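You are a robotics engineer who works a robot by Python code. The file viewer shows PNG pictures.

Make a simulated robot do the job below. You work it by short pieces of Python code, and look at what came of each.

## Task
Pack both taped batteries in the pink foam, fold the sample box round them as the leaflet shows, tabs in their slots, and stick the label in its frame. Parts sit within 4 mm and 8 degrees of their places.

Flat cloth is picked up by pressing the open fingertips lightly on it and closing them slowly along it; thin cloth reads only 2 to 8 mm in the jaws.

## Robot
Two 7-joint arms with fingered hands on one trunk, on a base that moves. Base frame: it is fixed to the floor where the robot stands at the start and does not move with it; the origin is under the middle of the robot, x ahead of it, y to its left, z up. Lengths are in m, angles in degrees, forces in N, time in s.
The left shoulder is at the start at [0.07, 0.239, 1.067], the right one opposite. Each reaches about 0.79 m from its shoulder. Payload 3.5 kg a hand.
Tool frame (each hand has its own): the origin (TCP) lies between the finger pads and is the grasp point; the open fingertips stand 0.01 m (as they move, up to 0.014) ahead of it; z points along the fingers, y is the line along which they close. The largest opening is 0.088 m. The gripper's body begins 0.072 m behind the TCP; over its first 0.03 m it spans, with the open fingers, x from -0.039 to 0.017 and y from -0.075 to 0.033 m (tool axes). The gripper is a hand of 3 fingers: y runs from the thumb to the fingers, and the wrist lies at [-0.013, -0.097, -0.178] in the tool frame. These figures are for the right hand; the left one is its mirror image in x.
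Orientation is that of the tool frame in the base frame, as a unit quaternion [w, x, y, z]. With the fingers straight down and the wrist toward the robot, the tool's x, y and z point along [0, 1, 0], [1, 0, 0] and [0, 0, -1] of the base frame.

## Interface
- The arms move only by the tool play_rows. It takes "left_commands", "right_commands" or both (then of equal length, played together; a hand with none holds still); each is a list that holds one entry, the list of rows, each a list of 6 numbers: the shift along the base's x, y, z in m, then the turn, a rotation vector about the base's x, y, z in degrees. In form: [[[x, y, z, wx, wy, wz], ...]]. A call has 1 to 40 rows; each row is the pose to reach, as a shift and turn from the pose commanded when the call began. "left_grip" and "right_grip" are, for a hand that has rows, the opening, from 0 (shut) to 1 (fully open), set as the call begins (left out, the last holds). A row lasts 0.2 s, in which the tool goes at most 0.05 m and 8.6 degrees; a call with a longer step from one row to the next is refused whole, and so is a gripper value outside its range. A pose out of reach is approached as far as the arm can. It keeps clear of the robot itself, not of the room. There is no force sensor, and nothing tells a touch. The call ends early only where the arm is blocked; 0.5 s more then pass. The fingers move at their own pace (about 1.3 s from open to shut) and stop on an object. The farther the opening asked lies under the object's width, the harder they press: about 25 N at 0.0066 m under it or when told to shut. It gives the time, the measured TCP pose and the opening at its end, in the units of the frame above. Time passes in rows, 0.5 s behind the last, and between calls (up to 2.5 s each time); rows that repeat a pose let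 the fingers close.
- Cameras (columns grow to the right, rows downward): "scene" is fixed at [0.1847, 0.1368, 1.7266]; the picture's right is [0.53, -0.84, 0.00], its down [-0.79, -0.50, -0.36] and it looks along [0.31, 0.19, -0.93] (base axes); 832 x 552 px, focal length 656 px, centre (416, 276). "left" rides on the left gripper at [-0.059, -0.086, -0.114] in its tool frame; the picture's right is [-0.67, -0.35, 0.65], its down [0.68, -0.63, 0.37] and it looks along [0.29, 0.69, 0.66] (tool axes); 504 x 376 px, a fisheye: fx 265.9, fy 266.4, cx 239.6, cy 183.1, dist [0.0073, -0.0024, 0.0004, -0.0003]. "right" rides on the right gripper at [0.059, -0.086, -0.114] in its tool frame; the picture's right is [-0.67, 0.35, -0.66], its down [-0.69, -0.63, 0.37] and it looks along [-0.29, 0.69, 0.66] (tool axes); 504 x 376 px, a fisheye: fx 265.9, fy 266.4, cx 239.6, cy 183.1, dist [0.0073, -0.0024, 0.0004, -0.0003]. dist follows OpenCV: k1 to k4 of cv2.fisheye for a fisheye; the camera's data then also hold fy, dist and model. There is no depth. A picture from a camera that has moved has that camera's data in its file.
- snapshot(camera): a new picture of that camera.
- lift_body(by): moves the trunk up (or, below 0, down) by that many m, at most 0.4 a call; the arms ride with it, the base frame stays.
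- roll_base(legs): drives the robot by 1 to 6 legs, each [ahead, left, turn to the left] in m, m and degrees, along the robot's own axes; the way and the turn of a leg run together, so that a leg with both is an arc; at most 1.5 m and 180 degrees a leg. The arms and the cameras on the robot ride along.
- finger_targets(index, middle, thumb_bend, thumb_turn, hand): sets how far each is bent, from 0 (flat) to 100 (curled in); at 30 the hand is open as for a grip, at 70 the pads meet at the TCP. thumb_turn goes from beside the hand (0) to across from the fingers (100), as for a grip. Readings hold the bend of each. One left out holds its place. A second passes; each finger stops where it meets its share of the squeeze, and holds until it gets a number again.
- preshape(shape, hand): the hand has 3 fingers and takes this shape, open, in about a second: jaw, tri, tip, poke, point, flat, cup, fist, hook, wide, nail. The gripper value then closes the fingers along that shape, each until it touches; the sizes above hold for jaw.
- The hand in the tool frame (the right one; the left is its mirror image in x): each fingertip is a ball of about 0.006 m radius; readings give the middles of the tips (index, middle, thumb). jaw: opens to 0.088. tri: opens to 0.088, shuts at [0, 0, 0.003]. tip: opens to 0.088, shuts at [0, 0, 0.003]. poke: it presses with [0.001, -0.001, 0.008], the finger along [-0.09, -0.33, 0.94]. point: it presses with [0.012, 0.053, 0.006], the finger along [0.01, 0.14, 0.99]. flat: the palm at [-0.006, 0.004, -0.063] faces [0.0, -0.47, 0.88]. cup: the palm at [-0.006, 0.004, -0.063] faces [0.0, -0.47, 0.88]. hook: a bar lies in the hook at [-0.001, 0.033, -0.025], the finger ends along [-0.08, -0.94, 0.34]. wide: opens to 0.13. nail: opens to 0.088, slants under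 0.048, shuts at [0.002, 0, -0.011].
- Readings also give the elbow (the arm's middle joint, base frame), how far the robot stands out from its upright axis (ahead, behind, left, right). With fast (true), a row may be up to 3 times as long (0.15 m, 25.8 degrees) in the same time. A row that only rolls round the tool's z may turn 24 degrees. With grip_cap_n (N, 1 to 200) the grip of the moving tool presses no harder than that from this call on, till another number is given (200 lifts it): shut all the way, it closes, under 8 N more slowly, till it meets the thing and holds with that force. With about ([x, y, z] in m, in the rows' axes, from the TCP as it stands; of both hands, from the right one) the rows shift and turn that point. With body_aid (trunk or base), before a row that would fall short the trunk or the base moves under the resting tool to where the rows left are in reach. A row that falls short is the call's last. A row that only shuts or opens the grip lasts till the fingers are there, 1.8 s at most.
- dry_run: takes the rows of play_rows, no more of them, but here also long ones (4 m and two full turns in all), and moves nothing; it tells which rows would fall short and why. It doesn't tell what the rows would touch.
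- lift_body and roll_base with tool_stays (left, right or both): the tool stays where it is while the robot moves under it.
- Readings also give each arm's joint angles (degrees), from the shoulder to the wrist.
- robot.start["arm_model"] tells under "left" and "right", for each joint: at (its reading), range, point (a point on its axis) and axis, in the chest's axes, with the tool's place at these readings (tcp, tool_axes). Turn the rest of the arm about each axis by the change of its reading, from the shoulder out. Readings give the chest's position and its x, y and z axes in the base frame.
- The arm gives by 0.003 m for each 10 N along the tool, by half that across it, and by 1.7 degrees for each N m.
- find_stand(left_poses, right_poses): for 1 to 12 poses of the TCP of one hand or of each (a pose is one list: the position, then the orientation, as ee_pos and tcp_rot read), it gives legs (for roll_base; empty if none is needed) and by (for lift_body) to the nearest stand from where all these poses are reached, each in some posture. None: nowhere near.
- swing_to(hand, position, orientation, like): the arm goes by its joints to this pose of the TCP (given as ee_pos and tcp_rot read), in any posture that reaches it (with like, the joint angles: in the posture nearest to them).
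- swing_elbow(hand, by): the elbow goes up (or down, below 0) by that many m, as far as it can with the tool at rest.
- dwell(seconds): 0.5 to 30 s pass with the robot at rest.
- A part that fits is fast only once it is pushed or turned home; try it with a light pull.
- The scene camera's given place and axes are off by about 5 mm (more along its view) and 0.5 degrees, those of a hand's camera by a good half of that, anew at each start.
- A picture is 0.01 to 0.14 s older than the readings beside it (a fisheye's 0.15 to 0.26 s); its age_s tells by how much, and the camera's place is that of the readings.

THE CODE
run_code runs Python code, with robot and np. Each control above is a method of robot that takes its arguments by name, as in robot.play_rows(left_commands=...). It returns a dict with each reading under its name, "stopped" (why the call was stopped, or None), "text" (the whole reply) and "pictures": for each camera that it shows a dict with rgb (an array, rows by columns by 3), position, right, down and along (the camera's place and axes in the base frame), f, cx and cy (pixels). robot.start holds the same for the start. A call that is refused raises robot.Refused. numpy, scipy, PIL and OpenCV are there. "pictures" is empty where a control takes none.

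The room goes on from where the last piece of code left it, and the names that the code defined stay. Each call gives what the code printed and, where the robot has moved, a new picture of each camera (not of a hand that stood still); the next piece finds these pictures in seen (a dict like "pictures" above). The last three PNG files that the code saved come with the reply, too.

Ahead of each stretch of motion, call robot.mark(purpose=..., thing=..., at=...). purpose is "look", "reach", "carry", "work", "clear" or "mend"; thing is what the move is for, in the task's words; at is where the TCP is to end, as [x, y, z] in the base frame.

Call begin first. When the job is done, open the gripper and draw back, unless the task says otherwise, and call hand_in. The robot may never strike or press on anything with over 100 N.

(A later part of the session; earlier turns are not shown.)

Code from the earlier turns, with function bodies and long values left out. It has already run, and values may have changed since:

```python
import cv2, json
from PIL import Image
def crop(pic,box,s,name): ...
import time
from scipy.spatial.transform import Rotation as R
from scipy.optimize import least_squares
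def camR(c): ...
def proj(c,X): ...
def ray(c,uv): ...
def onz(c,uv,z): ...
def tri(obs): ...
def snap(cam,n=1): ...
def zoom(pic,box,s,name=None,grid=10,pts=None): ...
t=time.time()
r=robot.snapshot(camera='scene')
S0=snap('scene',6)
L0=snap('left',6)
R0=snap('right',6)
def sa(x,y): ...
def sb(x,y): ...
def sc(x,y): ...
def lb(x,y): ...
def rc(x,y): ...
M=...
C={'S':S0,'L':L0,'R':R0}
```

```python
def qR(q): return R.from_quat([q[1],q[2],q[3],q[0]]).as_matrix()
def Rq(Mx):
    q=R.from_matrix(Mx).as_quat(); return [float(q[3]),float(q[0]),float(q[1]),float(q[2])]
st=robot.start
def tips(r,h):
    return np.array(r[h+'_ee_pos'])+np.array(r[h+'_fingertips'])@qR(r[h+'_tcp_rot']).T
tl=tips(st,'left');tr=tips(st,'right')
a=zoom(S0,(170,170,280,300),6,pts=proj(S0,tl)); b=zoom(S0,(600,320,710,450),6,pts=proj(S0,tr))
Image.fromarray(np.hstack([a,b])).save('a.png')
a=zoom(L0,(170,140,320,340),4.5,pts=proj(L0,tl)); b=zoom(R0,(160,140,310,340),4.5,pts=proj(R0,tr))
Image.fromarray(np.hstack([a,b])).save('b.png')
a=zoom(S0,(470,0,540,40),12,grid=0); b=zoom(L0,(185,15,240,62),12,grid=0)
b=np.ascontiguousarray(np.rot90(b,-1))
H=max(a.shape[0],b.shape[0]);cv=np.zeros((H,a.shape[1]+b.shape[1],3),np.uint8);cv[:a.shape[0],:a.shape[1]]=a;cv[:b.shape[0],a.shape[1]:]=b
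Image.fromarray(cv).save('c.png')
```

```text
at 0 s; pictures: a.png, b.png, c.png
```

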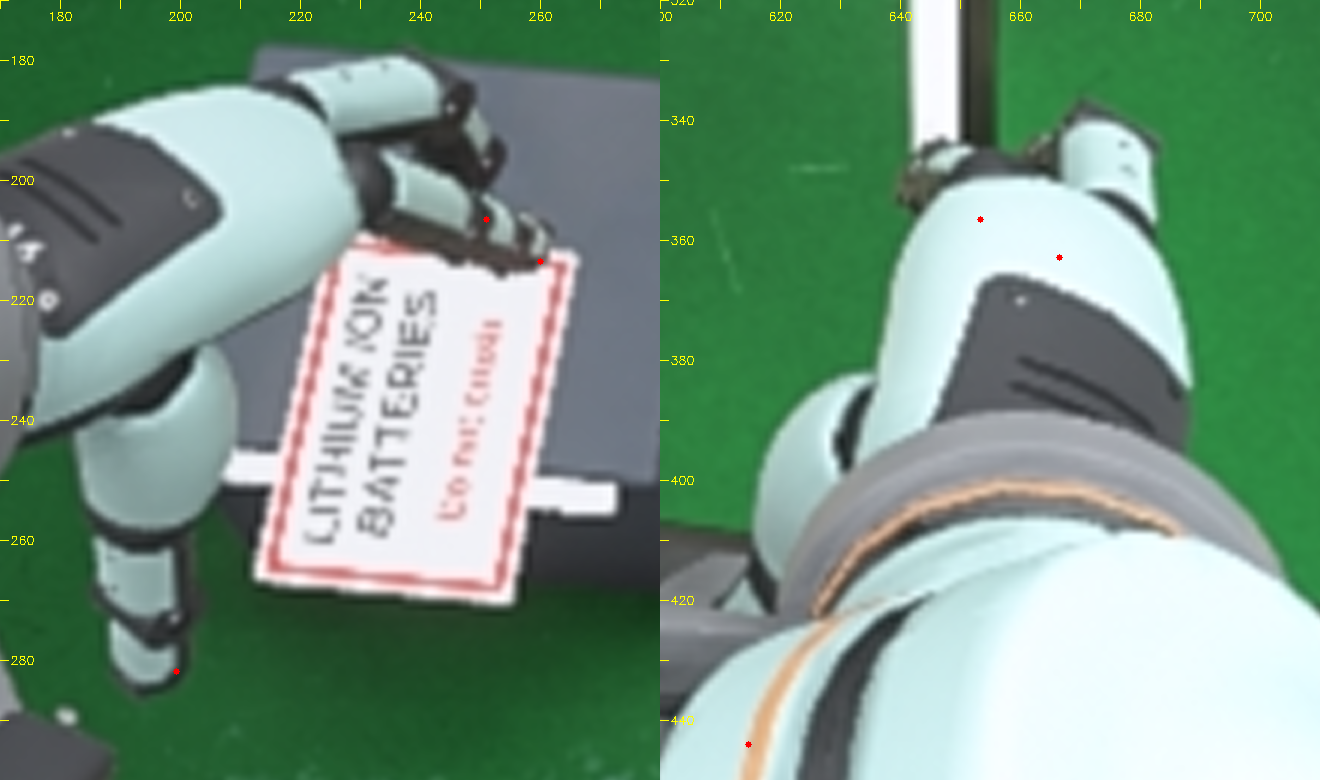

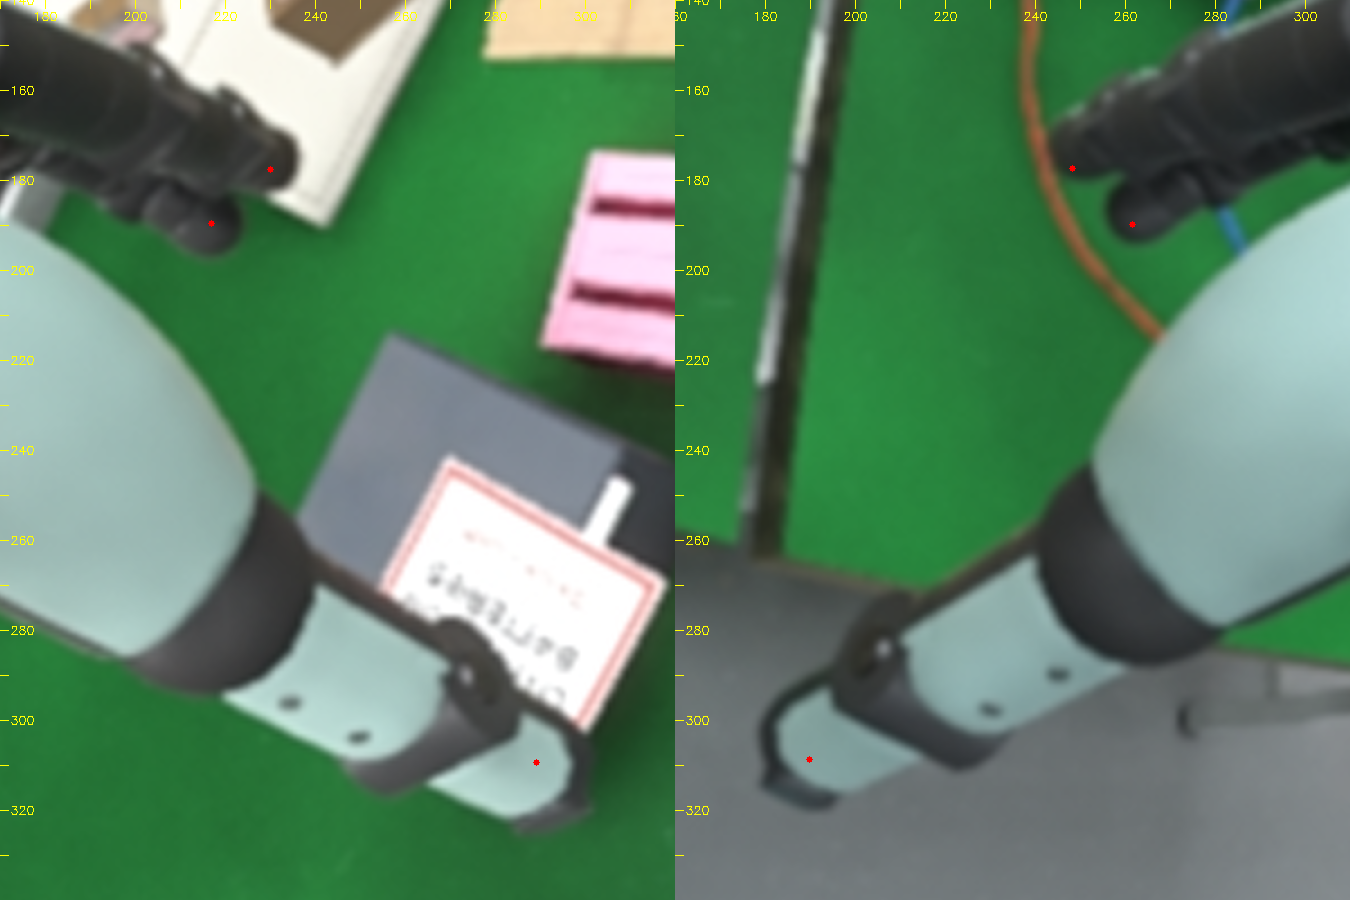

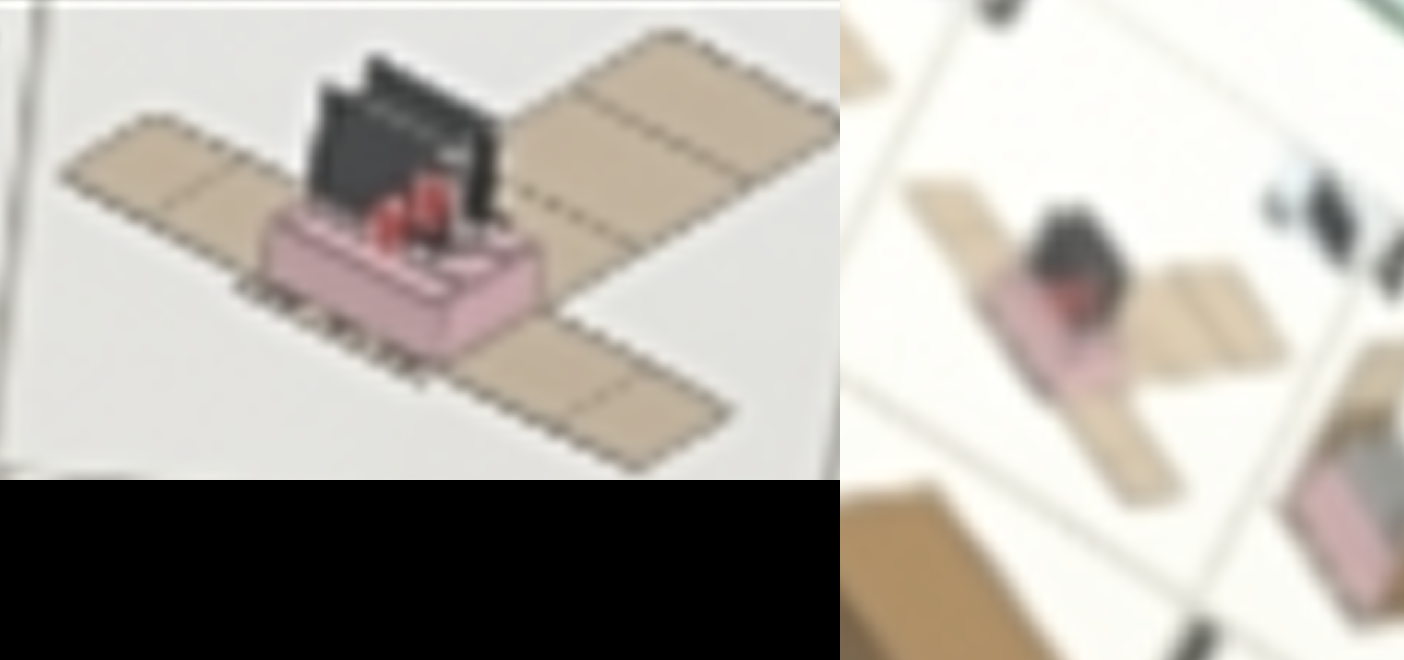

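```python
PICS={'S0':('scene',S0),'L0':('left',L0),'R0':('right',R0)}
OBS=[]  # pic, name, uv, sigma
for k,v in M.items():
    if k in('b1tape',): continue
    for a,b in v.items(): OBS.append((a+'0',k,b,0.35 if k.startswith(('slot','lip','in','end')) else 0.6))
KNOWN=[] # pic, X, uv, sigma
KNOWN+=[('L0',tl[0],(170+268/4.5,140+160/4.5),1.0),('L0',tl[1],(170+211/4.5,140+226/4.5),1.0),('L0',tl[2],(170+537/4.5,140+770/4.5),2.0)]
KNOWN+=[('R0',tr[0],(160+(1078-675)/4.5,140+152/4.5),1.0),('R0',tr[1],(160+(1137-675)/4.5,140+212/4.5),1.0),('R0',tr[2],(160+(812-675)/4.5,140+757/4.5),2.0)]
KNOWN+=[('S0',tl[2],(170+152/6,170+660/6),1.5),('S0',tl[0],(170+525/6,170+245/6),1.5)]
SAMEZ=[['lipR','lipL','slotR','slotM','slotL','inR','inL'],['foamBL','foamBR','foamFR','foamFL'],['rackFR','rackFL','rackBL'],['b1R','b2R'],['dispBR','dispFR']]
CAL={'scene':np.zeros(6),'left':np.zeros(6),'right':np.zeros(6)}
def fix(c,kind,cal=None):
    d=CAL[kind] if cal is None else cal
    Rm=camR(c); o=dict(c); o['position']=np.array(c['position'])+Rm.T@d[:3]
    Rn=R.from_rotvec(d[3:]).as_matrix()@Rm; o['right'],o['down'],o['along']=Rn; return o
def BA(verbose=True,extra=None):
    names=sorted({o[1] for o in OBS}); 
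    X0=[]
    for n in names:
        ob=[(fix(PICS[o[0]][1],PICS[o[0]][0]),o[2]) for o in OBS if o[1]==n]
        X0.append(tri(ob)[0] if len(ob)>1 else onz(ob[0][0],ob[0][1],0.81))
    pn=[p for p in PICS if PICS[p][0]!='scene']
    kinds=['scene','left','right']
    sig={'scene':np.array([.004,.004,.007,.006,.006,.006]),'left':np.array([.002,.002,.003,.0035,.0035,.0035])};sig['right']=sig['left']
    ps=np.array([.0004]*3+[.001]*3)
    def unpack(x):
        cal={k:x[6*i:6*i+6] for i,k in enumerate(kinds)}
        pe={p:x[18+6*i:24+6*i] for i,p in enumerate(pn)}
        X=dict(zip(names,x[18+6*len(pn):].reshape(-1,3)))
        cs={p:fix(PICS[p][1],PICS[p][0],cal[PICS[p][0]]+(pe[p] if p in pe else 0)) for p in PICS}
        return cal,pe,X,cs
    def f(x):
        cal,pe,X,cs=unpack(x);r=[]
        for p in PICS:
            oo=[o for o in OBS if o[0]==p]; kk=[o for o in KNOWN if o[0]==p]
            if not oo and not kk: continue
            XX=np.array([X[o[1]] for o in oo]+[o[1] for o in kk]); uv=np.array([o[2] for o in oo+kk]); s=np.array([o[3] for o in oo+kk])
            r.append(((proj(cs[p],XX)-uv)/s[:,None]).ravel())
        for k in kinds: r.append(cal[k]/sig[k])
        for p in pn: r.append(pe[p]/ps)
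        for g in SAMEZ:
            z=np.array([X[n][2] for n in g if n in X]); r.append((z-z.mean())/0.0004)
        if extra: r.append(extra(X))
        return np.concatenate(r)
    x0=np.concatenate([CAL[k] for k in kinds]+[np.zeros(6*len(pn))]+X0)
    s=least_squares(f,x0,x_scale=1e-3,loss='soft_l1',f_scale=2)
    cal,pe,X,cs=unpack(s.x)
    cov=np.linalg.pinv(s.jac.T@s.jac); sd=np.sqrt(np.diag(cov))
    for k in kinds: CAL[k]=cal[k].copy()
    if verbose:
        print('cost',s.cost,len(s.fun))
        for i,k in enumerate(kinds): print(k,cal[k],sd[6*i:6*i+6])
        for i,n in enumerate(names):
            print(n,X[n],np.round(sd[18+6*len(pn)+3*i:][:3]*1000,1),' '.join('%s:%.1f'%(o[0],np.linalg.norm(proj(cs[o[0]],X[n])-o[2])) for o in OBS if o[1]==n))
        print('known',[(o[0],np.round(proj(cs[o[0]],o[1])-o[2],1)) for o in KNOWN])
    return X,cs
X,CS=BA()
```

```text
cost 17.627411029243994 192
scene [ 0.001   0.0021 -0.0071  0.0004 -0.0074 -0.0002] [0.0029 0.0027 0.0024 0.0031 0.0032 0.0022]
left [0.0001 0.0001 0.0017 0.002  0.     0.0013] [0.0007 0.0008 0.0013 0.0028 0.0026 0.0023]
right [-0.0004  0.0015  0.0008  0.0022  0.0017 -0.0002] [0.0008 0.0008 0.0015 0.0029 0.003  0.0021]
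b1R [0.6943 0.1511 0.8658] [3.2 1.1 3. ] S0:0.3 L0:0.1 R0:0.3
b2R [0.7373 0.1867 0.8658] [3.5 1.2 3. ] S0:0.2 L0:0.3 R0:0.5
dispBR [0.491  0.5398 0.8756] [2.5 2.  3.7] S0:0.2 L0:0.2
dispFR [0.3964 0.4905 0.8756] [1.8 1.6 3.7] S0:0.3 L0:0.3
dispFRb [0.398  0.4923 0.7993] [2.5 2.4 6.7] S0:0.3 L0:0.3
endL [0.6275 0.4633 0.8025] [2.9 1.6 3.5] S0:0.1 L0:0.1 R0:0.2
endR [0.7025 0.3701 0.8026] [3.3 1.3 3.5] S0:0.3 L0:0.2 R0:0.2
foamBL [0.4706 0.5081 0.833 ] [2.1 1.7 3.2] S0:0.1 L0:0.1
foamBR [0.5198 0.4481 0.833 ] [2.3 1.4 3.2] S0:0.1 L0:0.1
foamFL [0.3851 0.438  0.833 ] [1.6 1.3 3.2] S0:0.1 L0:0.1
foamFLb [0.3843 0.4371 0.8009] [2.1 1.6 5.5] S0:0.2 L0:0.2
foamFR [0.4336 0.3784 0.833 ] [1.8 1.1 3.2] S0:0.2 L0:0.3
foamFRb [0.4338 0.3785 0.7966] [2.2 1.2 4.5] S0:0.2 L0:0.3
inL [0.447  0.318  0.8021] [1.7 0.9 2.7] S0:0.2 L0:0.2
inR [0.5229 0.2248 0.802 ] [2.  0.9 2.7] S0:0.3 L0:0.1 R0:0.3
labBR [0.4352 0.5431 0.8751] [2.6 2.5 4.9] S0:0.2 L0:0.2
labFR [0.354  0.5028 0.8715] [2.2 2.6 6.6] S0:0.2 L0:0.2
leafBR [0.7981 0.1904 0.8068] [4.4 1.3 4.1] S0:0.1 L0:0.3 R0:0.2
lipL [0.3737 0.2581 0.802 ] [1.4 0.9 2.7] S0:0.1 L0:0.1
lipR [0.4491 0.1657 0.8019] [1.7 0.9 2.7] S0:0.2 L0:0.1 R0:0.2
rackBL [0.6901 0.2854 0.822 ] [3.2 1.2 3.3] S0:0.3 L0:1.4 R0:0.5
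rackFL [0.6039 0.2153 0.8217] [2.7 1.1 3.3] S0:0.6 L0:1.8 R0:0.2
rackFR [0.6793 0.1262 0.8218] [3.2 1.2 3.3] S0:0.1 L0:0.3 R0:0.3
slotL [0.3964 0.2489 0.802 ] [1.5 0.9 2.7] S0:0.1 L0:0.1
slotM [0.4204 0.2193 0.802 ] [1.5 0.9 2.7] S0:0.1 L0:0.0 R0:0.1
slotR [0.4442 0.1898 0.8021] [1.6 0.9 2.7] S0:0.0 L0:0.2 R0:0.1
known [('L0', array([0.3, 1.3])), ('L0', array([-0.4, -1.2])), ('L0', array([ 0.1, -0.8])), ('R0', array([-0.1,  0.8])), ('R0', array([0.2, 0.1])), ('R0', array([ 0.3, -2. ])), ('S0', array([-0. , -0.3])), ('S0', array([-1.9,  1. ]))]
at 0 s; pictures: none, as the robot has not moved
```

```python
v=(X['endL']+X['endR'])/2-(X['lipL']+X['lipR'])/2; YAW=np.degrees(np.arctan2(v[1],v[0]));print(YAW)
u=X['lipL']-X['lipR'];print(np.degrees(np.arctan2(u[1],u[0]))-90,np.linalg.norm(u))
def Rz(a): return R.from_euler('z',a,degrees=True).as_matrix()
def Rx(a): return R.from_euler('x',a,degrees=True).as_matrix()
def Ry(a): return R.from_euler('y',a,degrees=True).as_matrix()
# box frame: a = toward back, b = to the left, origin at middle slot, z stays world
O=np.array([X['slotM'][0],X['slotM'][1],0]);RB=Rz(YAW)
def W(p): return np.asarray(p,float)@RB.T+O
def B(p): return (np.asarray(p,float)-O)@RB
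for n in X: print(n,B(X[n]))
def ortho(c,z,ar,br,s=3000,grid=0.02,pts=None,lines=None):
    a=np.arange(ar[1],ar[0],-1/s);b=np.arange(br[1],br[0],-1/s)
    A,Bb=np.meshgrid(a,b,indexing='ij');Pw=W(np.stack([A,Bb,np.full_like(A,z)],-1))
    uv=proj(c,Pw).astype(np.float32);im=cv2.remap(c['rgb'],uv[...,0],uv[...,1],cv2.INTER_CUBIC)
    if grid:
        ov=im.copy()
        for x in np.arange(np.ceil(ar[0]/grid),ar[1]/grid)*grid:
            y=int(round((ar[1]-x)*s));cv2.line(ov,(0,y),(im.shape[1],y),(0,255,255),1)
        for x in np.arange(np.ceil(br[0]/grid),br[1]/grid)*grid:
            y=int(round((br[1]-x)*s));cv2.line(ov,(y,0),(y,im.shape[0]),(0,255,255),1)
        im=cv2.addWeighted(ov,0.35,im,0.65,0)
        for x in np.arange(np.ceil(ar[0]/grid),ar[1]/grid)*grid:
            cv2.putText(im,'%d'%round(x*1000),(2,int((ar[1]-x)*s)+4),0,0.4,(255,255,0),1)
        for x in np.arange(np.ceil(br[0]/grid),br[1]/grid)*grid:
            cv2.putText(im,'%d'%round(x*1000),(int((br[1]-x)*s)-12,12),0,0.4,(255,255,0),1)
    if pts is not None:
        for p in pts: cv2.circle(im,(int(round((br[1]-p[1])*s)),int(round((ar[1]-p[0])*s))),3,(255,0,0),-1)
    return im
def save(im,n): Image.fromarray(np.ascontiguousarray(im)).save(n)
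save(ortho(CS['S0'],0.802,(-0.04,0.34),(-0.21,0.21)),'a.png')
save(ortho(CS['L0'],0.802,(-0.04,0.34),(-0.21,0.21)),'b.png')
save(ortho(CS['R0'],0.802,(-0.04,0.34),(-0.21,0.21)),'c.png')
```

```text
38.92593669263927
39.23850420851133 0.11919643688555887
b1R [ 0.1702 -0.2253  0.8658]
b2R [ 0.2261 -0.2245  0.8658]
dispBR [0.2563 0.205  0.8756]
dispFR [0.1517 0.226  0.8756]
dispFRb [0.1541 0.2264 0.7993]
endL [0.3144 0.0597 0.8025]
endR [ 0.3143 -0.06    0.8026]
foamBL [0.2205 0.193  0.833 ]
foamBR [0.2211 0.1155 0.833 ]
foamFL [0.11   0.1923 0.833 ]
foamFLb [0.1088 0.1921 0.8009]
foamFR [0.1103 0.1154 0.833 ]
foamFRb [0.1105 0.1154 0.7966]
inL [0.0828 0.06   0.8021]
inR [ 0.0832 -0.0602  0.802 ]
labBR [0.215  0.2426 0.8751]
labFR [0.1264 0.2622 0.8715]
leafBR [ 0.2757 -0.2599  0.8068]
lipL [-0.012   0.0594  0.802 ]
lipR [-0.0113 -0.0598  0.8019]
rackBL [ 0.2513 -0.1181  0.822 ]
rackFL [ 0.1402 -0.1185  0.8217]
rackFR [ 0.1429 -0.2351  0.8218]
slotL [-0.      0.0381  0.802 ]
slotM [0.    0.    0.802]
slotR [ 0.     -0.038   0.8021]
at 0 s; pictures: a.png, b.png, c.png
```

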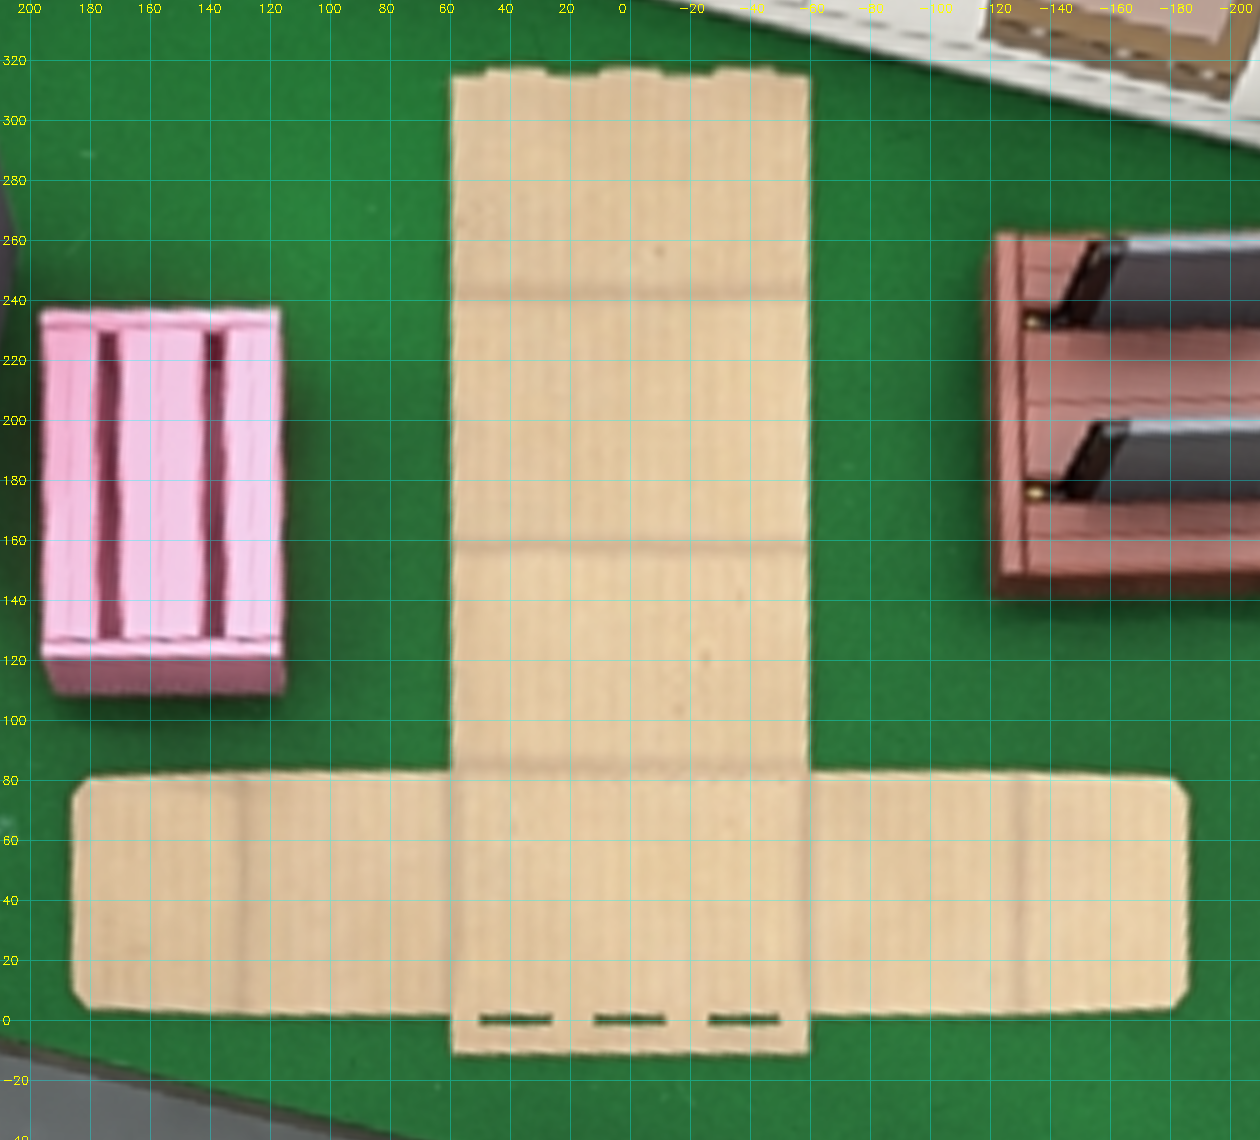

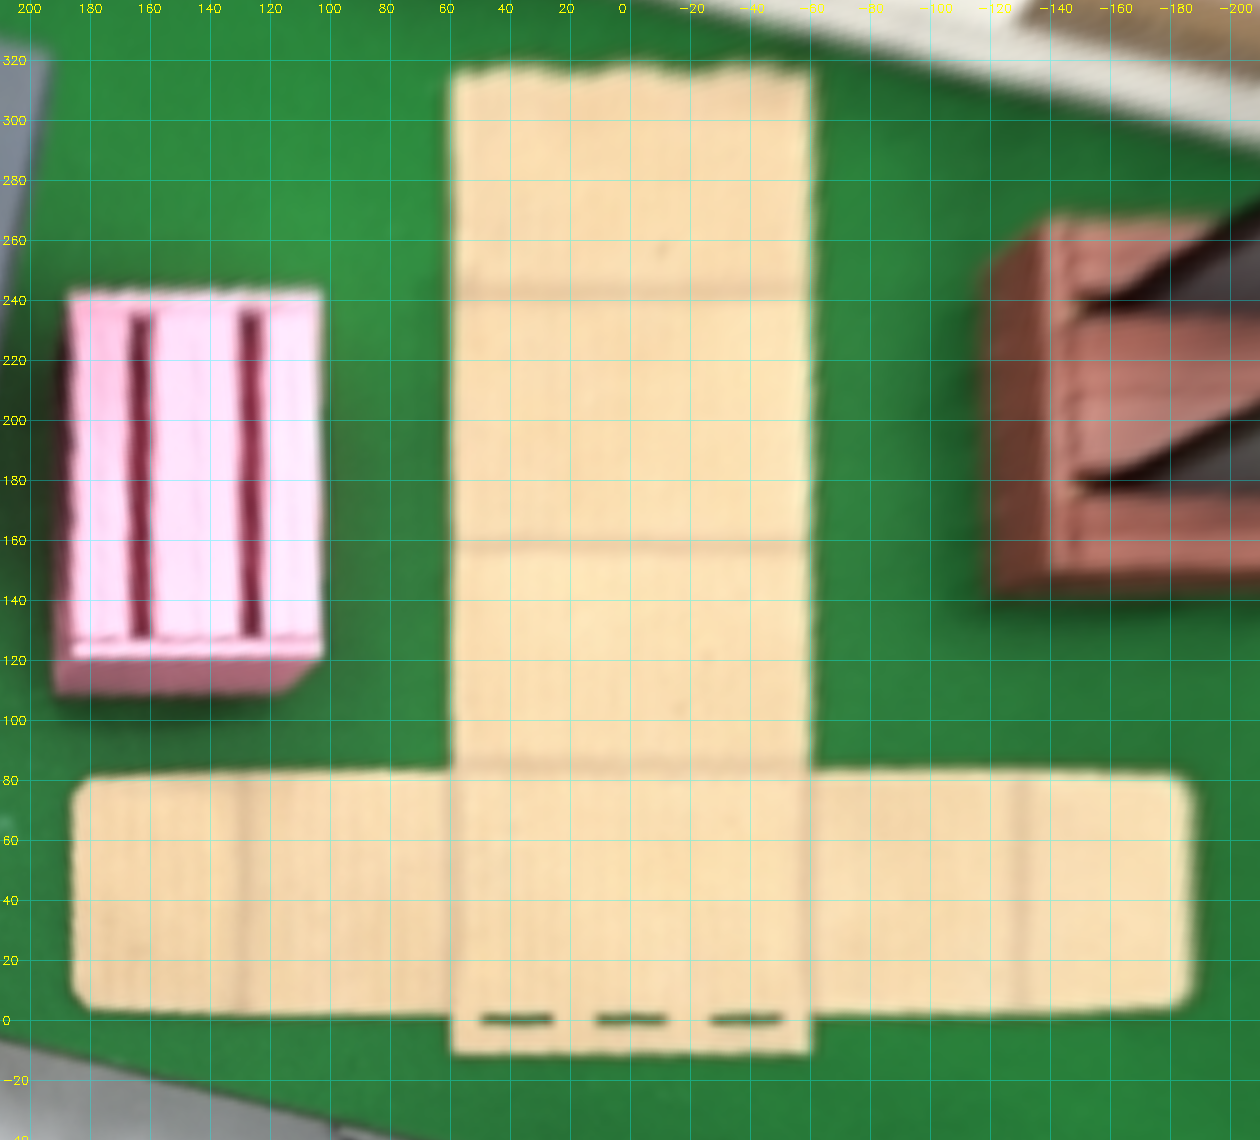

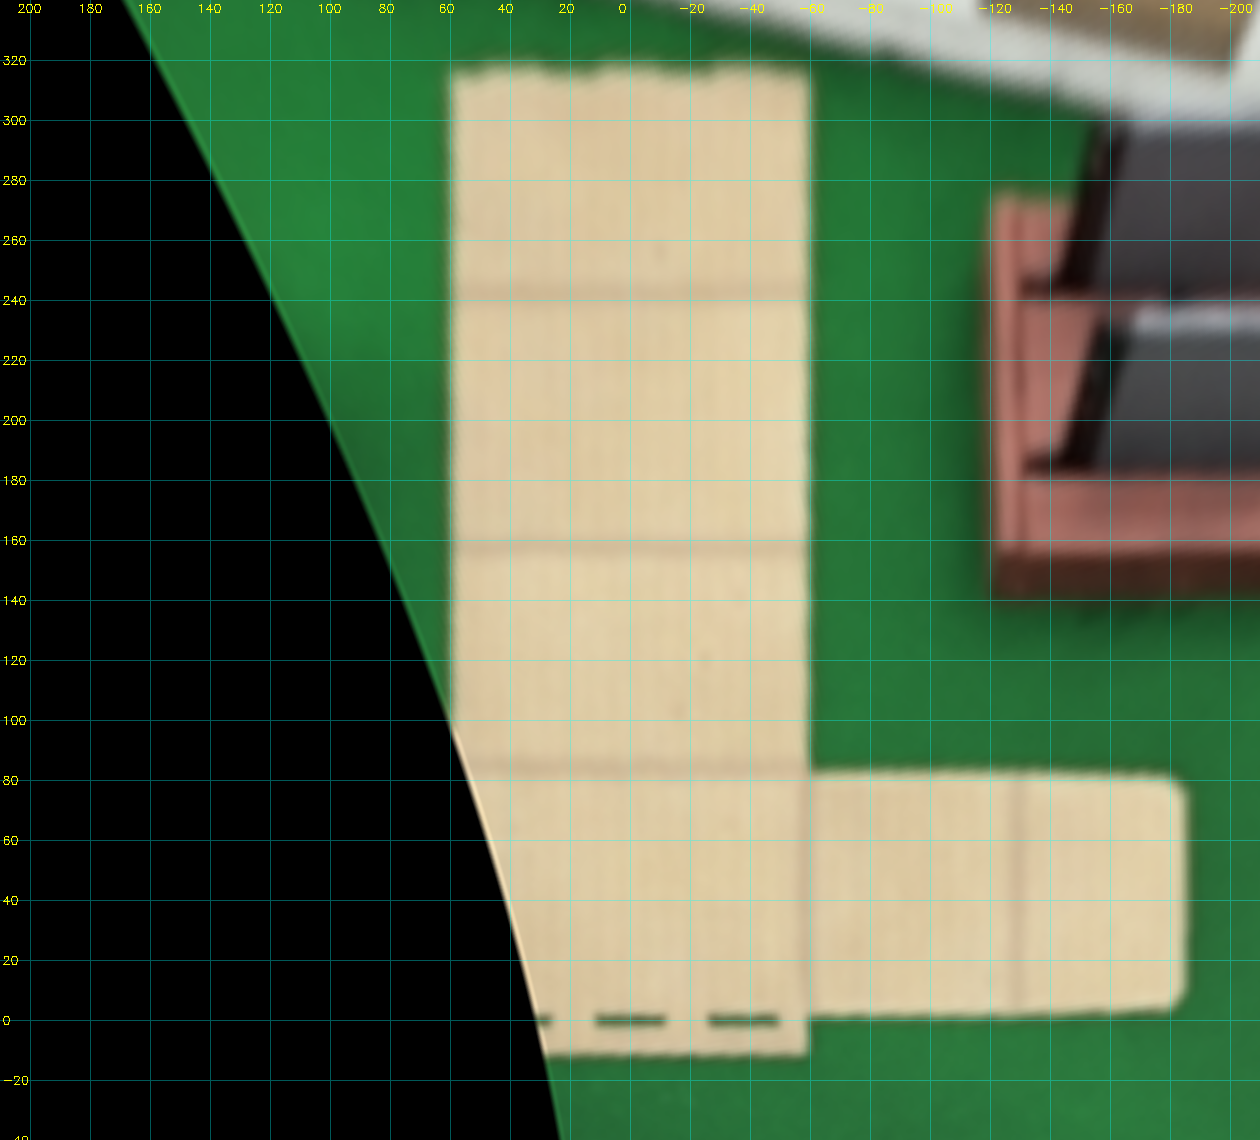

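```python
AM=robot.start['arm_model']
def rotm(ax,a):
    K=np.array([[0,-ax[2],ax[1]],[ax[2],0,-ax[0]],[-ax[1],ax[0],0]]);return np.eye(3)+np.sin(a)*K+(1-np.cos(a))*K@K
for h in AM:
    m=AM[h]; m['ax']=np.array(m['axis'])/np.linalg.norm(m['axis'],axis=1)[:,None]; m['pt']=np.array(m['point']); 
    u_,s_,vt_=np.linalg.svd(np.array(m['tool_axes']).T); m['R0']=u_@vt_
def FK(h,q,chest):
    m=AM[h];Rm=chest[1].copy();t=chest[0].copy();pts=[];axs=[]
    for i in range(7):
        pts.append(Rm@m['pt'][i]+t);axs.append(Rm@m['ax'][i])
        Ri=rotm(m['ax'][i],np.radians(q[i]-m['at'][i])); t=t+Rm@(m['pt'][i]-Ri@m['pt'][i]); Rm=Rm@Ri
    return Rm@np.array(m['tcp'])+t,Rm@m['R0'],np.array(pts),np.array(axs)
def chest_of(r):
    u_,s_,vt_=np.linalg.svd(np.array(r['chest axes']).T);return (np.array(r['chest position']),u_@vt_)
def IK(h,p,Rm,chest,q0,it=100,center=0.0):
    q=np.array(q0,float);lo,hi=np.array(AM[h]['range']).T
    for k in range(it):
        pp,RR,pts,axs=FK(h,q,chest)
        e=np.r_[p-pp,0.3*R.from_matrix(Rm@RR.T).as_rotvec()]
        if np.linalg.norm(e)<2e-4 and k>0: break
        J=np.vstack([np.cross(axs,pp-pts).T,0.3*axs.T])
        free=np.ones(7)
        for _ in range(3):
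            Jf=J*free; Ji=Jf.T@np.linalg.inv(Jf@Jf.T+1e-4*np.eye(6)); dq=Ji@e
            if center and k<3: 
                g=-((q-(lo+hi)/2)/((hi-lo)/2))**3*center*free; dq=dq+g-Ji@(Jf@g)
            bad=((q<=lo+1)&(dq<0))|((q>=hi-1)&(dq>0))
            if not bad.any(): break
            free[bad]=0
        dq=np.degrees(dq); dq*=min(1,15/np.abs(dq).max()); q=np.clip(q+dq,lo+1,hi-1)
    return q,np.linalg.norm(e)
CH0=chest_of(st)
for h in AM:
    p,Rm,pts,axs=FK(h,AM[h]['at'],CH0);print(h,p,Rq(Rm));print(pts);print('in tool',(pts-p)@Rm,axs@Rm)
RD=np.array([[0,1,0],[1,0,0],[0,0,-1.]]).T  # fingers down, y ahead
def TR(yaw=0,lean=0,roll=0):
    # box-frame tool orientation: yaw of y from +a; lean>0 tips the wrist toward the finger side; roll about the pinch axis
    return RB@Rz(yaw)@Ry(lean)@Rx(roll)@RD
for uv in [(152,388),(530,438),(400,512),(470,530),(370,540)]: print(uv,B(onz(CS['S0'],uv,0.0)),B(onz(CS['S0'],uv,0.25)))
print('robot',B([0,0,0]),'cam',B(CS['S0']['position']))
for uv in [(329,137),(585,166),(629,0),(326,0)]: print(uv,B(onz(CS['S0'],uv,0.806)))
for nm,ob in {'leafBL':[('S0',(329.5,137.5)),('L0',(242,190.5))],'n7':[('S0',(472.5,46)),('L0',(218.5,66.5))],'n8':[('S0',(541,53)),('L0',(239.5,32.5))],'n6':[('S0',(404,38.5)),('L0',(195.5,104))]}.items():
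    Xx,e=tri([(CS[a],b) for a,b in ob]);print(nm,B(Xx),e)
```

```text
left [0.3174 0.4586 1.0829] [0.00024338126906612664, 0.7074196056428412, 0.7067930804342871, 0.0009918507428219446]
[[ 0.0817  0.1728  1.0592]
 [ 0.0699  0.2387  1.0671]
 [ 0.0418  0.3245  1.0682]
 [-0.0032  0.5312  1.0902]
 [ 0.0703  0.5302  1.1518]
 [ 0.2203  0.4712  1.2606]
 [ 0.2533  0.4712  1.2167]]
in tool [[-0.2861 -0.2355  0.0231]
 [-0.2202 -0.2473  0.0152]
 [-0.1344 -0.2755  0.0141]
 [ 0.0723 -0.3207 -0.0077]
 [ 0.0715 -0.247  -0.0692]
 [ 0.0127 -0.0968 -0.1778]
 [ 0.0127 -0.0638 -0.1339]] [[-0.9557 -0.0711  0.2856]
 [ 0.1969  0.5667  0.8   ]
 [-0.9499  0.3122  0.0127]
 [ 0.216   0.6267  0.7487]
 [ 0.3025 -0.772   0.559 ]
 [-0.5311 -0.8472  0.0122]
 [ 0.     -0.6019 -0.7986]]
right [0.4018 0.0156 1.0838] [-2.1766375761656682e-05, 0.706871463121237, 0.7073418176359054, 0.0005358867418048529]
[[ 0.0817 -0.1732  1.0591]
 [ 0.1027 -0.2304  1.088 ]
 [ 0.1707 -0.2545  1.1424]
 [ 0.335  -0.2827  1.2746]
 [ 0.3401 -0.1873  1.2827]
 [ 0.3047  0.0027  1.2615]
 [ 0.3378  0.0027  1.2177]]
in tool [[-0.1886 -0.3202  0.0243]
 [-0.2458 -0.2993 -0.0047]
 [-0.2699 -0.2312 -0.059 ]
 [-0.2981 -0.0669 -0.1912]
 [-0.2027 -0.0616 -0.1991]
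 [-0.0127 -0.0969 -0.1778]
 [-0.0127 -0.0638 -0.134 ]] [[-0.9552  0.071  -0.2874]
 [-0.1984  0.567   0.7994]
 [-0.2661  0.7538 -0.6008]
 [-0.03   -0.6294 -0.7765]
 [ 0.9773 -0.1815  0.1093]
 [ 0.3525 -0.3306  0.8755]
 [-0.      0.6018  0.7986]]
(152, 388) [0.1932 0.7247 0.    ] [0.1307 0.6322 0.25  ]
(530, 438) [-0.0519 -0.2478  0.    ] [-0.079 -0.2    0.25 ]
(400, 512) [-0.1915  0.1059  0.    ] [-0.1985  0.1027  0.25  ]
(470, 530) [-0.2533 -0.0608  0.    ] [-0.2514 -0.04    0.25  ]
(370, 540) [-0.2471  0.1859  0.    ] [-0.246   0.1711  0.25  ]
robot [-0.4648  0.0935  0.    ] cam [-0.2398  0.0834  1.7324]
(329, 137) [0.3787 0.1483 0.806 ]
(585, 166) [ 0.2766 -0.2606  0.806 ]
(629, 0) [ 0.6078 -0.4133  0.806 ]
(326, 0) [0.669  0.1333 0.806 ]
leafBL [0.3815 0.1484 0.8015] [array([-0.4, -0.4]), array([ 0.4, -0.2])]
n7 [ 0.4134 -0.0829  0.9543] [array([-0.3, -0.4]), array([ 0.3, -0.1])]
n8 [ 0.387  -0.1803  0.957 ] [array([-0.2, -0.3]), array([ 0.2, -0.1])]
n6 [0.4358 0.0161 0.9568] [array([-0.2, -0.2]), array([ 0.2, -0.1])]
at 0 s; pictures: none, as the robot has not moved
```

```python
def chest_at(a,b,head,dz=0,pitch=14.1):
    p=W([a,b,0]); return (p+Rz(head)@np.array([0.047,0,1.0675+dz]),Rz(head)@Ry(pitch))
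def follow(h,poses,chest,q0,center=0.15,n=12,show=True):
    q=np.array(q0,float);p0,R0_,_,_=FK(h,q,chest);out=[]
    for p,Rm in poses:
        rv=R.from_matrix(Rm@R0_.T).as_rotvec();worst=0
        for t in np.linspace(0,1,n+1)[1:]:
            q,e=IK(h,p0+(p-p0)*t,R.from_rotvec(rv*t).as_matrix()@R0_,chest,q,center=center);worst=max(worst,e)
        p0,R0_=p,Rm;pts=FK(h,q,chest)[2]
        if show: print(h,B(p),np.round(q),'err %.4f worst %.4f'%(e,worst),'elbow',np.round(B(pts[3]),2),'w',np.round(B(pts[4]),2))
        out.append(q)
    return out
for dz in (0,0.15):
  ch=chest_at(-0.42,0,39,dz);print('dz',dz)
  for sg in (1,-1):
    follow('right',[(W([0.17,-0.185,0.853]),TR(0)),(W([0.1,-0.1,0.93]),TR(sg*90)),(W([0.06,0,0.93]),TR(sg*179)),(W([0.06,0,0.853]),TR(sg*179))],ch,AM['right']['at'])
  follow('left',[(W([0.165,0.154,0.82]),TR(-90)),(W([0.042,0,0.82]),TR(0)),(W([0.042,0.186,0.81]),TR(-90,-20)),(W([0.042,0.186,0.81]),TR(0,20)),(W([0.042,0.186,0.81]),TR(90,30))],ch,AM['left']['at'])
```

```text
dz 0
right [ 0.17  -0.185  0.853] [ 107.   66. -101.  109. -140.   64. -115.] err 0.0001 worst 0.0001 elbow [-0.08 -0.42  1.14] w [-0.01 -0.35  1.11]
right [ 0.1  -0.1   0.93] [ 143.   51. -143.   97. -160.  -46.  -79.] err 0.0001 worst 0.1275 elbow [-0.09 -0.32  1.27] w [-0.01 -0.29  1.23]
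right [ 0.06 -0.    0.93] [ 129.   23. -119.   63. -158. -115.  -97.] err 0.0001 worst 0.0001 elbow [-0.04 -0.18  1.19] w [ 0.04 -0.13  1.18]
right [ 0.06  -0.     0.853] [ 124.   18. -125.   62. -163. -104. -106.] err 0.0001 worst 0.0002 elbow [-0.03 -0.17  1.16] w [ 0.05 -0.11  1.13]
right [ 0.17  -0.185  0.853] [ 107.   66. -101.  109. -140.   64. -115.] err 0.0001 worst 0.0001 elbow [-0.08 -0.42  1.14] w [-0.01 -0.35  1.11]
right [ 0.1  -0.1   0.93] [ 131.   34. -112.   88. -112.  121.  -64.] err 0.0001 worst 0.0001 elbow [-0.04 -0.23  1.22] w [ 0.02 -0.16  1.19]
right [ 0.06 -0.    0.93] [118.  26. -97.  63. -79. 124.  12.] err 0.0001 worst 0.0001 elbow [-0.02 -0.21  1.15] w [ 0.05 -0.15  1.15]
right [ 0.06  -0.     0.853] [110.  23. -97.  62. -81. 116.  15.] err 0.0001 worst 0.0001 elbow [-0.01 -0.21  1.1 ] w [ 0.06 -0.14  1.09]
left [0.165 0.154 0.82 ] [-65. 146.  63.  93. 163. -43. -68.] err 0.0891 worst 0.0891 elbow [-0.13  0.42  1.16] w [-0.05  0.39  1.13]
left [0.042 0.    0.82 ] [-65. 146.  76. 133.  68. -64. 122.] err 0.1392 worst 0.1392 elbow [-0.13  0.42  1.17] w [-0.09  0.34  1.13]
left [0.042 0.186 0.81 ] [-59. 146.  37. 122. -92. -22. 171.] err 0.1116 worst 0.1166 elbow [-0.14  0.43  1.17] w [-0.09  0.39  1.09]
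left [0.042 0.186 0.81 ] [-38. 146.  20. 114. -27.  13. 171.] err 0.1286 worst 0.1286 elbow [-0.16  0.42  1.22] w [-0.09  0.4   1.16]
left [0.042 0.186 0.81 ] [-65. 146.  67. 112. 118. -74. 171.] err 0.0278 worst 0.1397 elbow [-0.13  0.42  1.16] w [-0.06  0.36  1.12]
dz 0.15
right [ 0.17  -0.185  0.853] [  91.   55. -105.   97. -158.   54.  -99.] err 0.0001 worst 0.0001 elbow [-0.05 -0.39  1.2 ] w [ 0.   -0.34  1.15]
right [ 0.1  -0.1   0.93] [ 125.   40. -146.   93. -143.  -33. -110.] err 0.0000 worst 0.0001 elbow [-0.03 -0.29  1.34] w [ 0.03 -0.26  1.27]
right [ 0.06 -0.    0.93] [ 118.   11. -133.   57. -161.  -97. -115.] err 0.0001 worst 0.0001 elbow [-0.02 -0.15  1.26] w [ 0.05 -0.1   1.23]
right [ 0.06  -0.     0.853] [ 107.    5. -136.   45. -163.  -96. -119.] err 0.0001 worst 0.0001 elbow [-0.03 -0.13  1.2 ] w [ 0.05 -0.09  1.16]
right [ 0.17  -0.185  0.853] [  91.   55. -105.   97. -158.   54.  -99.] err 0.0001 worst 0.0001 elbow [-0.05 -0.39  1.2 ] w [ 0.   -0.34  1.15]
right [ 0.1  -0.1   0.93] [ 112.   26. -112.   83. -119.  110.  -50.] err 0.0001 worst 0.0001 elbow [-0.01 -0.22  1.26] w [ 0.04 -0.15  1.22]
right [ 0.06 -0.    0.93] [102.  19. -96.  57. -85. 112.  15.] err 0.0000 worst 0.0001 elbow [-0.01 -0.2   1.2 ] w [ 0.06 -0.14  1.18]
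right [ 0.06  -0.     0.853] [  94.   11. -100.   44.  -87.  109.    9.] err 0.0002 worst 0.0002 elbow [-0.03 -0.17  1.15] w [ 0.05 -0.12  1.12]
left [0.165 0.154 0.82 ] [ 59.  34. -38.  58. 112. -84. -50.] err 0.0000 worst 0.0002 elbow [-0.09  0.34  1.05] w [0.   0.33 1.02]
left [0.042 0.    0.82 ] [  33.    8.  -44.  103.   22. -106.   86.] err 0.0000 worst 0.0001 elbow [-0.21  0.24  0.93] w [-0.15  0.17  0.93]
left [0.042 0.186 0.81 ] [ 38.  54. -43.  84. 137. -66. -71.] err 0.0002 worst 0.0002 elbow [-0.19  0.45  1.04] w [-0.11  0.43  1.  ]
left [0.042 0.186 0.81 ] [ 46.  51. -52. 108.  68. -92.  88.] err 0.0000 worst 0.0002 elbow [-0.16  0.43  1.05] w [-0.09  0.36  1.02]
left [0.042 0.186 0.81 ] [  27.    7.   -6.  103.   68. -156.  169.] err 0.0000 worst 0.0001 elbow [-0.23  0.26  0.92] w [-0.14  0.24  0.93]
at 0 s; pictures: none, as the robot has not moved
```

```python
rng=np.random.default_rng(0)
def sols(h,p,Rm,chest,n=60):
    lo,hi=np.array(AM[h]['range']).T;out=[]
    for i in range(n):
        q,e=IK(h,p,Rm,chest,lo+(hi-lo)*rng.uniform(.1,.9,7),it=60,center=0.2)
        if e<1e-3:
            for k in range(8): q,e=IK(h,p,Rm,chest,q,center=0.25)
            if e<1e-3 and all(np.abs(q-o).max()>20 for o in out): out.append(q)
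    out.sort(key=lambda q:-np.min(np.minimum(q-lo,hi-q)))
    for q in out[:6]:
        pts=FK(h,q,chest)[2];print('  ',np.round(q),'margin %d'%np.min(np.minimum(q-lo,hi-q)),'elbow',np.round(B(pts[3]),2),np.round(B(pts[4]),2))
    return out
ch=chest_at(-0.45,0,39,0.10)
for nm,p,Rm in [('foam pick',[0.165,0.154,0.82],TR(-90)),('foam place',[0.042,0,0.82],TR(0)),('wing thumb',[0.042,0.17,0.81],TR(-90,-15)),('wing index',[0.042,0.17,0.81],TR(90,20)),('label',[0.13,0.285,0.876],TR(168,90)),('label place',[0.042,0.04,0.89],TR(90,80))]:
    print(nm);sols('left',W(p),Rm,ch,40)
follow('right',[(W([0.226,-0.185,0.853]),TR(0)),(W([0.1,-0.1,0.93]),TR(-90)),(W([0.06,0,0.93]),TR(-179)),(W([0.06,0,0.853]),TR(-179))],ch,AM['right']['at'])
```

```text
foam pick
   [ 72.  40. -58.  53. -94.  78.  82.] margin 51 elbow [-0.09  0.35  1.06] [0.01 0.33 1.03]
   [ 63.  30. -27.  53. 109. -97. -45.] margin 50 elbow [-0.1   0.32  1.01] [-0.01  0.31  0.99]
   [  89.   43. -100.   54.  -48.   61.   75.] margin 47 elbow [-0.06  0.34  1.13] [0.02 0.33 1.09]
   [  62.    9.   19.   53.   77. -123.  -44.] margin 31 elbow [-0.11  0.24  0.98] [-0.01  0.24  0.97]
   [ 95.  -7. 113.  53.  90. 114.  17.] margin 16 elbow [-0.07  0.14  1.09] [0.02 0.16 1.06]
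   [  94.   -7.  110.   53.  -12. -115.  -86.] margin 15 elbow [-0.07  0.14  1.08] [0.02 0.16 1.05]
foam place
   [  65.   27.  -69.  105.   55. -109.  120.] margin 39 elbow [-0.1  0.3  1. ] [-0.07  0.21  0.99]
   [  32.   -5.  -29.  103.   17. -110.   70.] margin 18 elbow [-0.25  0.18  0.88] [-0.18  0.12  0.9 ]
   [ 111.   24. -119.  105. -156.   72.  -72.] margin 8 elbow [-0.04  0.21  1.2 ] [-0.03  0.15  1.14]
   [  59.   24.  -62.  105.  158.  112. -139.] margin 5 elbow [-0.12  0.29  0.97] [-0.09  0.2   0.97]
   [ 25. -20. -19. 103. 119. 100. 168.] margin 3 elbow [-0.3   0.12  0.89] [-0.21  0.08  0.91]
wing thumb
   [ 42.  52. -37.  88. -93.  72.  87.] margin 55 elbow [-0.2   0.44  1.  ] [-0.11  0.41  0.98]
   [ 68.  65. -82.  89. -48.  47.  75.] margin 54 elbow [-0.15  0.45  1.1 ] [-0.07  0.42  1.05]
   [  33.   31.   -8.   88.  115. -103.  -39.] margin 49 elbow [-0.22  0.37  0.92] [-0.13  0.36  0.92]
   [  83.   65. -103.   89.  -24.   41.   60.] margin 43 elbow [-0.12  0.44  1.14] [-0.05  0.41  1.08]
   [ 42.  52. -37.  88. 127. -73. -53.] margin 36 elbow [-0.2   0.44  1.  ] [-0.11  0.41  0.97]
   [  98.   59. -127.   89. -151.  -42. -121.] margin 12 elbow [-0.09  0.4   1.18] [-0.03  0.39  1.11]
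wing index
   [  93.   50. -101.  101. -129.   90.  -42.] margin 35 elbow [-0.07  0.36  1.16] [-0.02  0.3   1.11]
   [  66.   47.  -64.  101.  103. -124. -161.] margin 10 elbow [-0.11  0.39  1.05] [-0.05  0.32  1.03]
   [  39.  -22.   16.  100.   12. -146.  132.] margin 1 elbow [-0.24  0.11  0.91] [-0.14  0.11  0.93]
   [  39.  -22.   16.  100.   76.  146. -164.] margin 1 elbow [-0.24  0.11  0.91] [-0.14  0.11  0.93]
label
   [  29.   64.  -36.  114.   31.  -49. -113.] margin 30 elbow [-0.26  0.49  1.02] [-0.18  0.45  1.  ]
   [ 51.  76. -68. 115.  17. -44. -85.] margin 29 elbow [-0.22  0.5   1.1 ] [-0.15  0.45  1.06]
   [ 74.  78. -97. 115.   7. -44. -63.] margin 29 elbow [-0.18  0.49  1.15] [-0.12  0.44  1.09]
   [ 29. -15.  36. 114.  41. -90. 163.] margin 7 elbow [-0.27  0.16  0.88] [-0.19  0.21  0.89]
   [105. -19. 139. 114.  17. -94.  93.] margin 4 elbow [-0.1   0.06  1.11] [-0.07  0.14  1.06]
   [ 76.  78. -99. 115. 163.  44.  96.] margin 1 elbow [-0.18  0.49  1.16] [-0.12  0.44  1.09]
label place
   [  58.   54.  -55.  104. -103.   61.  -59.] margin 40 elbow [-0.15  0.42  1.04] [-0.07  0.36  1.03]
   [ 85.  60. -93. 104. -71.  33. -61.] margin 39 elbow [-0.1   0.42  1.15] [-0.04  0.36  1.1 ]
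   [ 69.  58. -71. 104. 114. -48. 148.] margin 23 elbow [-0.13  0.43  1.09] [-0.06  0.36  1.06]
   [ 53.  50. -48. 104. 108. -68. 156.] margin 15 elbow [-0.16  0.42  1.02] [-0.08  0.36  1.01]
right [ 0.226 -0.185  0.853] [  97.   49. -103.   77. -134.   47. -118.] err 0.0001 worst 0.0001 elbow [-0.07 -0.36  1.17] w [ 0.01 -0.32  1.13]
right [ 0.1  -0.1   0.93] [ 119.   26. -114.   78. -114.  112.  -59.] err 0.0000 worst 0.0001 elbow [-0.05 -0.21  1.25] w [ 0.01 -0.15  1.21]
right [ 0.06 -0.    0.93] [108.  16. -99.  47. -85. 123.   4.] err 0.0001 worst 0.0001 elbow [-0.05 -0.18  1.18] w [ 0.03 -0.13  1.16]
right [ 0.06  -0.     0.853] [ 100.    9. -101.   36.  -87.  119.   -0.] err 0.0002 worst 0.0002 elbow [-0.05 -0.16  1.13] w [ 0.03 -0.11  1.1 ]
at 0 s; pictures: none, as the robot has not moved
```

```python
LAST=dict(st)
def show(r):
    global LAST
    LAST=r
    print('t',r.get('clock'),'stopped',r['stopped'])
    for h in('left','right'):
        if h+'_ee_pos' in r:
            Rb=RB.T@qR(r[h+'_tcp_rot'])
            print(h,B(r[h+'_ee_pos']),'y',np.round(Rb[:,1],3),'z',np.round(Rb[:,2],3),'w',r[h+'_width'],'q',r[h+'_joint angles'])
tgt=W([-0.44,0,0]);v=Rz(-19.5)@(tgt-np.array([-0.0013,0.0004,0]))/0.981;print(v)
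robot.mark(purpose='reach',thing='pink foam',at=W([0.165,0.154,0.82]).tolist())
r=robot.roll_base(legs=[[float(v[0]),float(v[1]),39.0]]);print(r['text']);show(r)
r=robot.lift_body(by=0.08);print(r['text']);show(r)
```

```text
[ 0.0567 -0.0823  0.    ]
clock: 2.3
left_ee_pos: [0.0458, 0.5013, 1.0796]
left_tcp_rot: [0.0, 0.438, 0.899, -0.001]
left_width: 0.0878
left_shape: jaw
left_bend: [30.0, 30.0, 30.0, 97.0]
left_fingertips: [[-0.0043, 0.0489, 0.0026], [0.0096, 0.0505, 0.0029], [-0.0003, -0.0501, 0.0007]]
left_joint angles: [-41.9, 80.0, 94.7, 121.3, 137.4, -108.1, 52.1]
left_elbow: [-0.2513, 0.3603, 1.0891]
right_ee_pos: [0.3861, 0.2038, 1.0814]
right_tcp_rot: [0.0, 0.438, 0.899, -0.001]
right_width: 0.0876
right_shape: jaw
right_bend: [30.0, 30.0, 30.0, 97.0]
right_fingertips: [[0.0048, 0.0488, 0.003], [-0.0093, 0.0499, 0.003], [0.0, -0.051, 0.0012]]
right_joint angles: [138.2, 45.8, -76.3, 117.5, -123.7, 111.3, -114.1]
right_elbow: [0.5153, -0.0762, 1.2742]
trunk travel left (down, up): [-0.15, 0.305]
robot x, y, heading: [0.0763, -0.0603, 38.0]
stands out: [0.468, 0.26, 0.599, 0.336]
chest position: [0.1128, -0.0279, 1.0674]
chest axes: [[0.7643, 0.5969, -0.244], [-0.6158, 0.7879, -0.0016], [0.1912, 0.1515, 0.9698]]
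t 2.3 stopped None
left [-0.1142  0.4547  1.0796] y [ 1.    -0.015 -0.002] z [-0.002 -0.001 -1.   ] w 0.0878 q [-41.9, 80.0, 94.7, 121.3, 137.4, -108.1, 52.1]
right [-0.0364  0.0094  1.0814] y [ 1.    -0.015 -0.002] z [-0.002 -0.001 -1.   ] w 0.0876 q [138.2, 45.8, -76.3, 117.5, -123.7, 111.3, -114.1]
clock: 3.9
left_ee_pos: [0.0468, 0.5014, 1.1577]
left_tcp_rot: [0.002, 0.44, 0.898, -0.001]
left_width: 0.0878
left_shape: jaw
left_bend: [30.0, 30.0, 30.0, 97.0]
left_fingertips: [[-0.0043, 0.0489, 0.0026], [0.0096, 0.0505, 0.0029], [-0.0003, -0.0501, 0.0007]]
left_joint angles: [-44.3, 85.5, 85.2, 118.7, 131.2, -101.2, 49.6]
left_elbow: [-0.2622, 0.3539, 1.1882]
right_ee_pos: [0.3858, 0.2049, 1.1607]
right_tcp_rot: [0.001, 0.439, 0.898, -0.005]
right_width: 0.0876
right_shape: jaw
right_bend: [30.0, 30.0, 30.0, 97.0]
right_fingertips: [[0.0048, 0.0488, 0.003], [-0.0093, 0.0499, 0.003], [0.0, -0.051, 0.0012]]
right_joint angles: [137.8, 45.0, -88.2, 113.3, -115.1, 95.6, -111.3]
right_elbow: [0.4727, -0.1042, 1.3885]
trunk travel left (down, up): [-0.23, 0.225]
robot x, y, heading: [0.0762, -0.0603, 38.0]
stands out: [0.469, 0.26, 0.602, 0.335]
chest position: [0.0871, -0.0498, 1.1517]
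chest axes: [[0.7811, 0.6095, -0.1357], [-0.6153, 0.7883, -0.0018], [0.1059, 0.0849, 0.9908]]
t 3.9 stopped None
left [-0.1134  0.4541  1.1577] y [ 1.   -0.02 -0.  ] z [-0.    -0.004 -1.   ] w 0.0878 q [-44.3, 85.5, 85.2, 118.7, 131.2, -101.2, 49.6]
right [-0.0359  0.0105  1.1607] y [ 1.    -0.018 -0.008] z [-0.008 -0.006 -1.   ] w 0.0876 q [137.8, 45.0, -88.2, 113.3, -115.1, 95.6, -111.3]
at 4 s; pictures: scene, right, left
```

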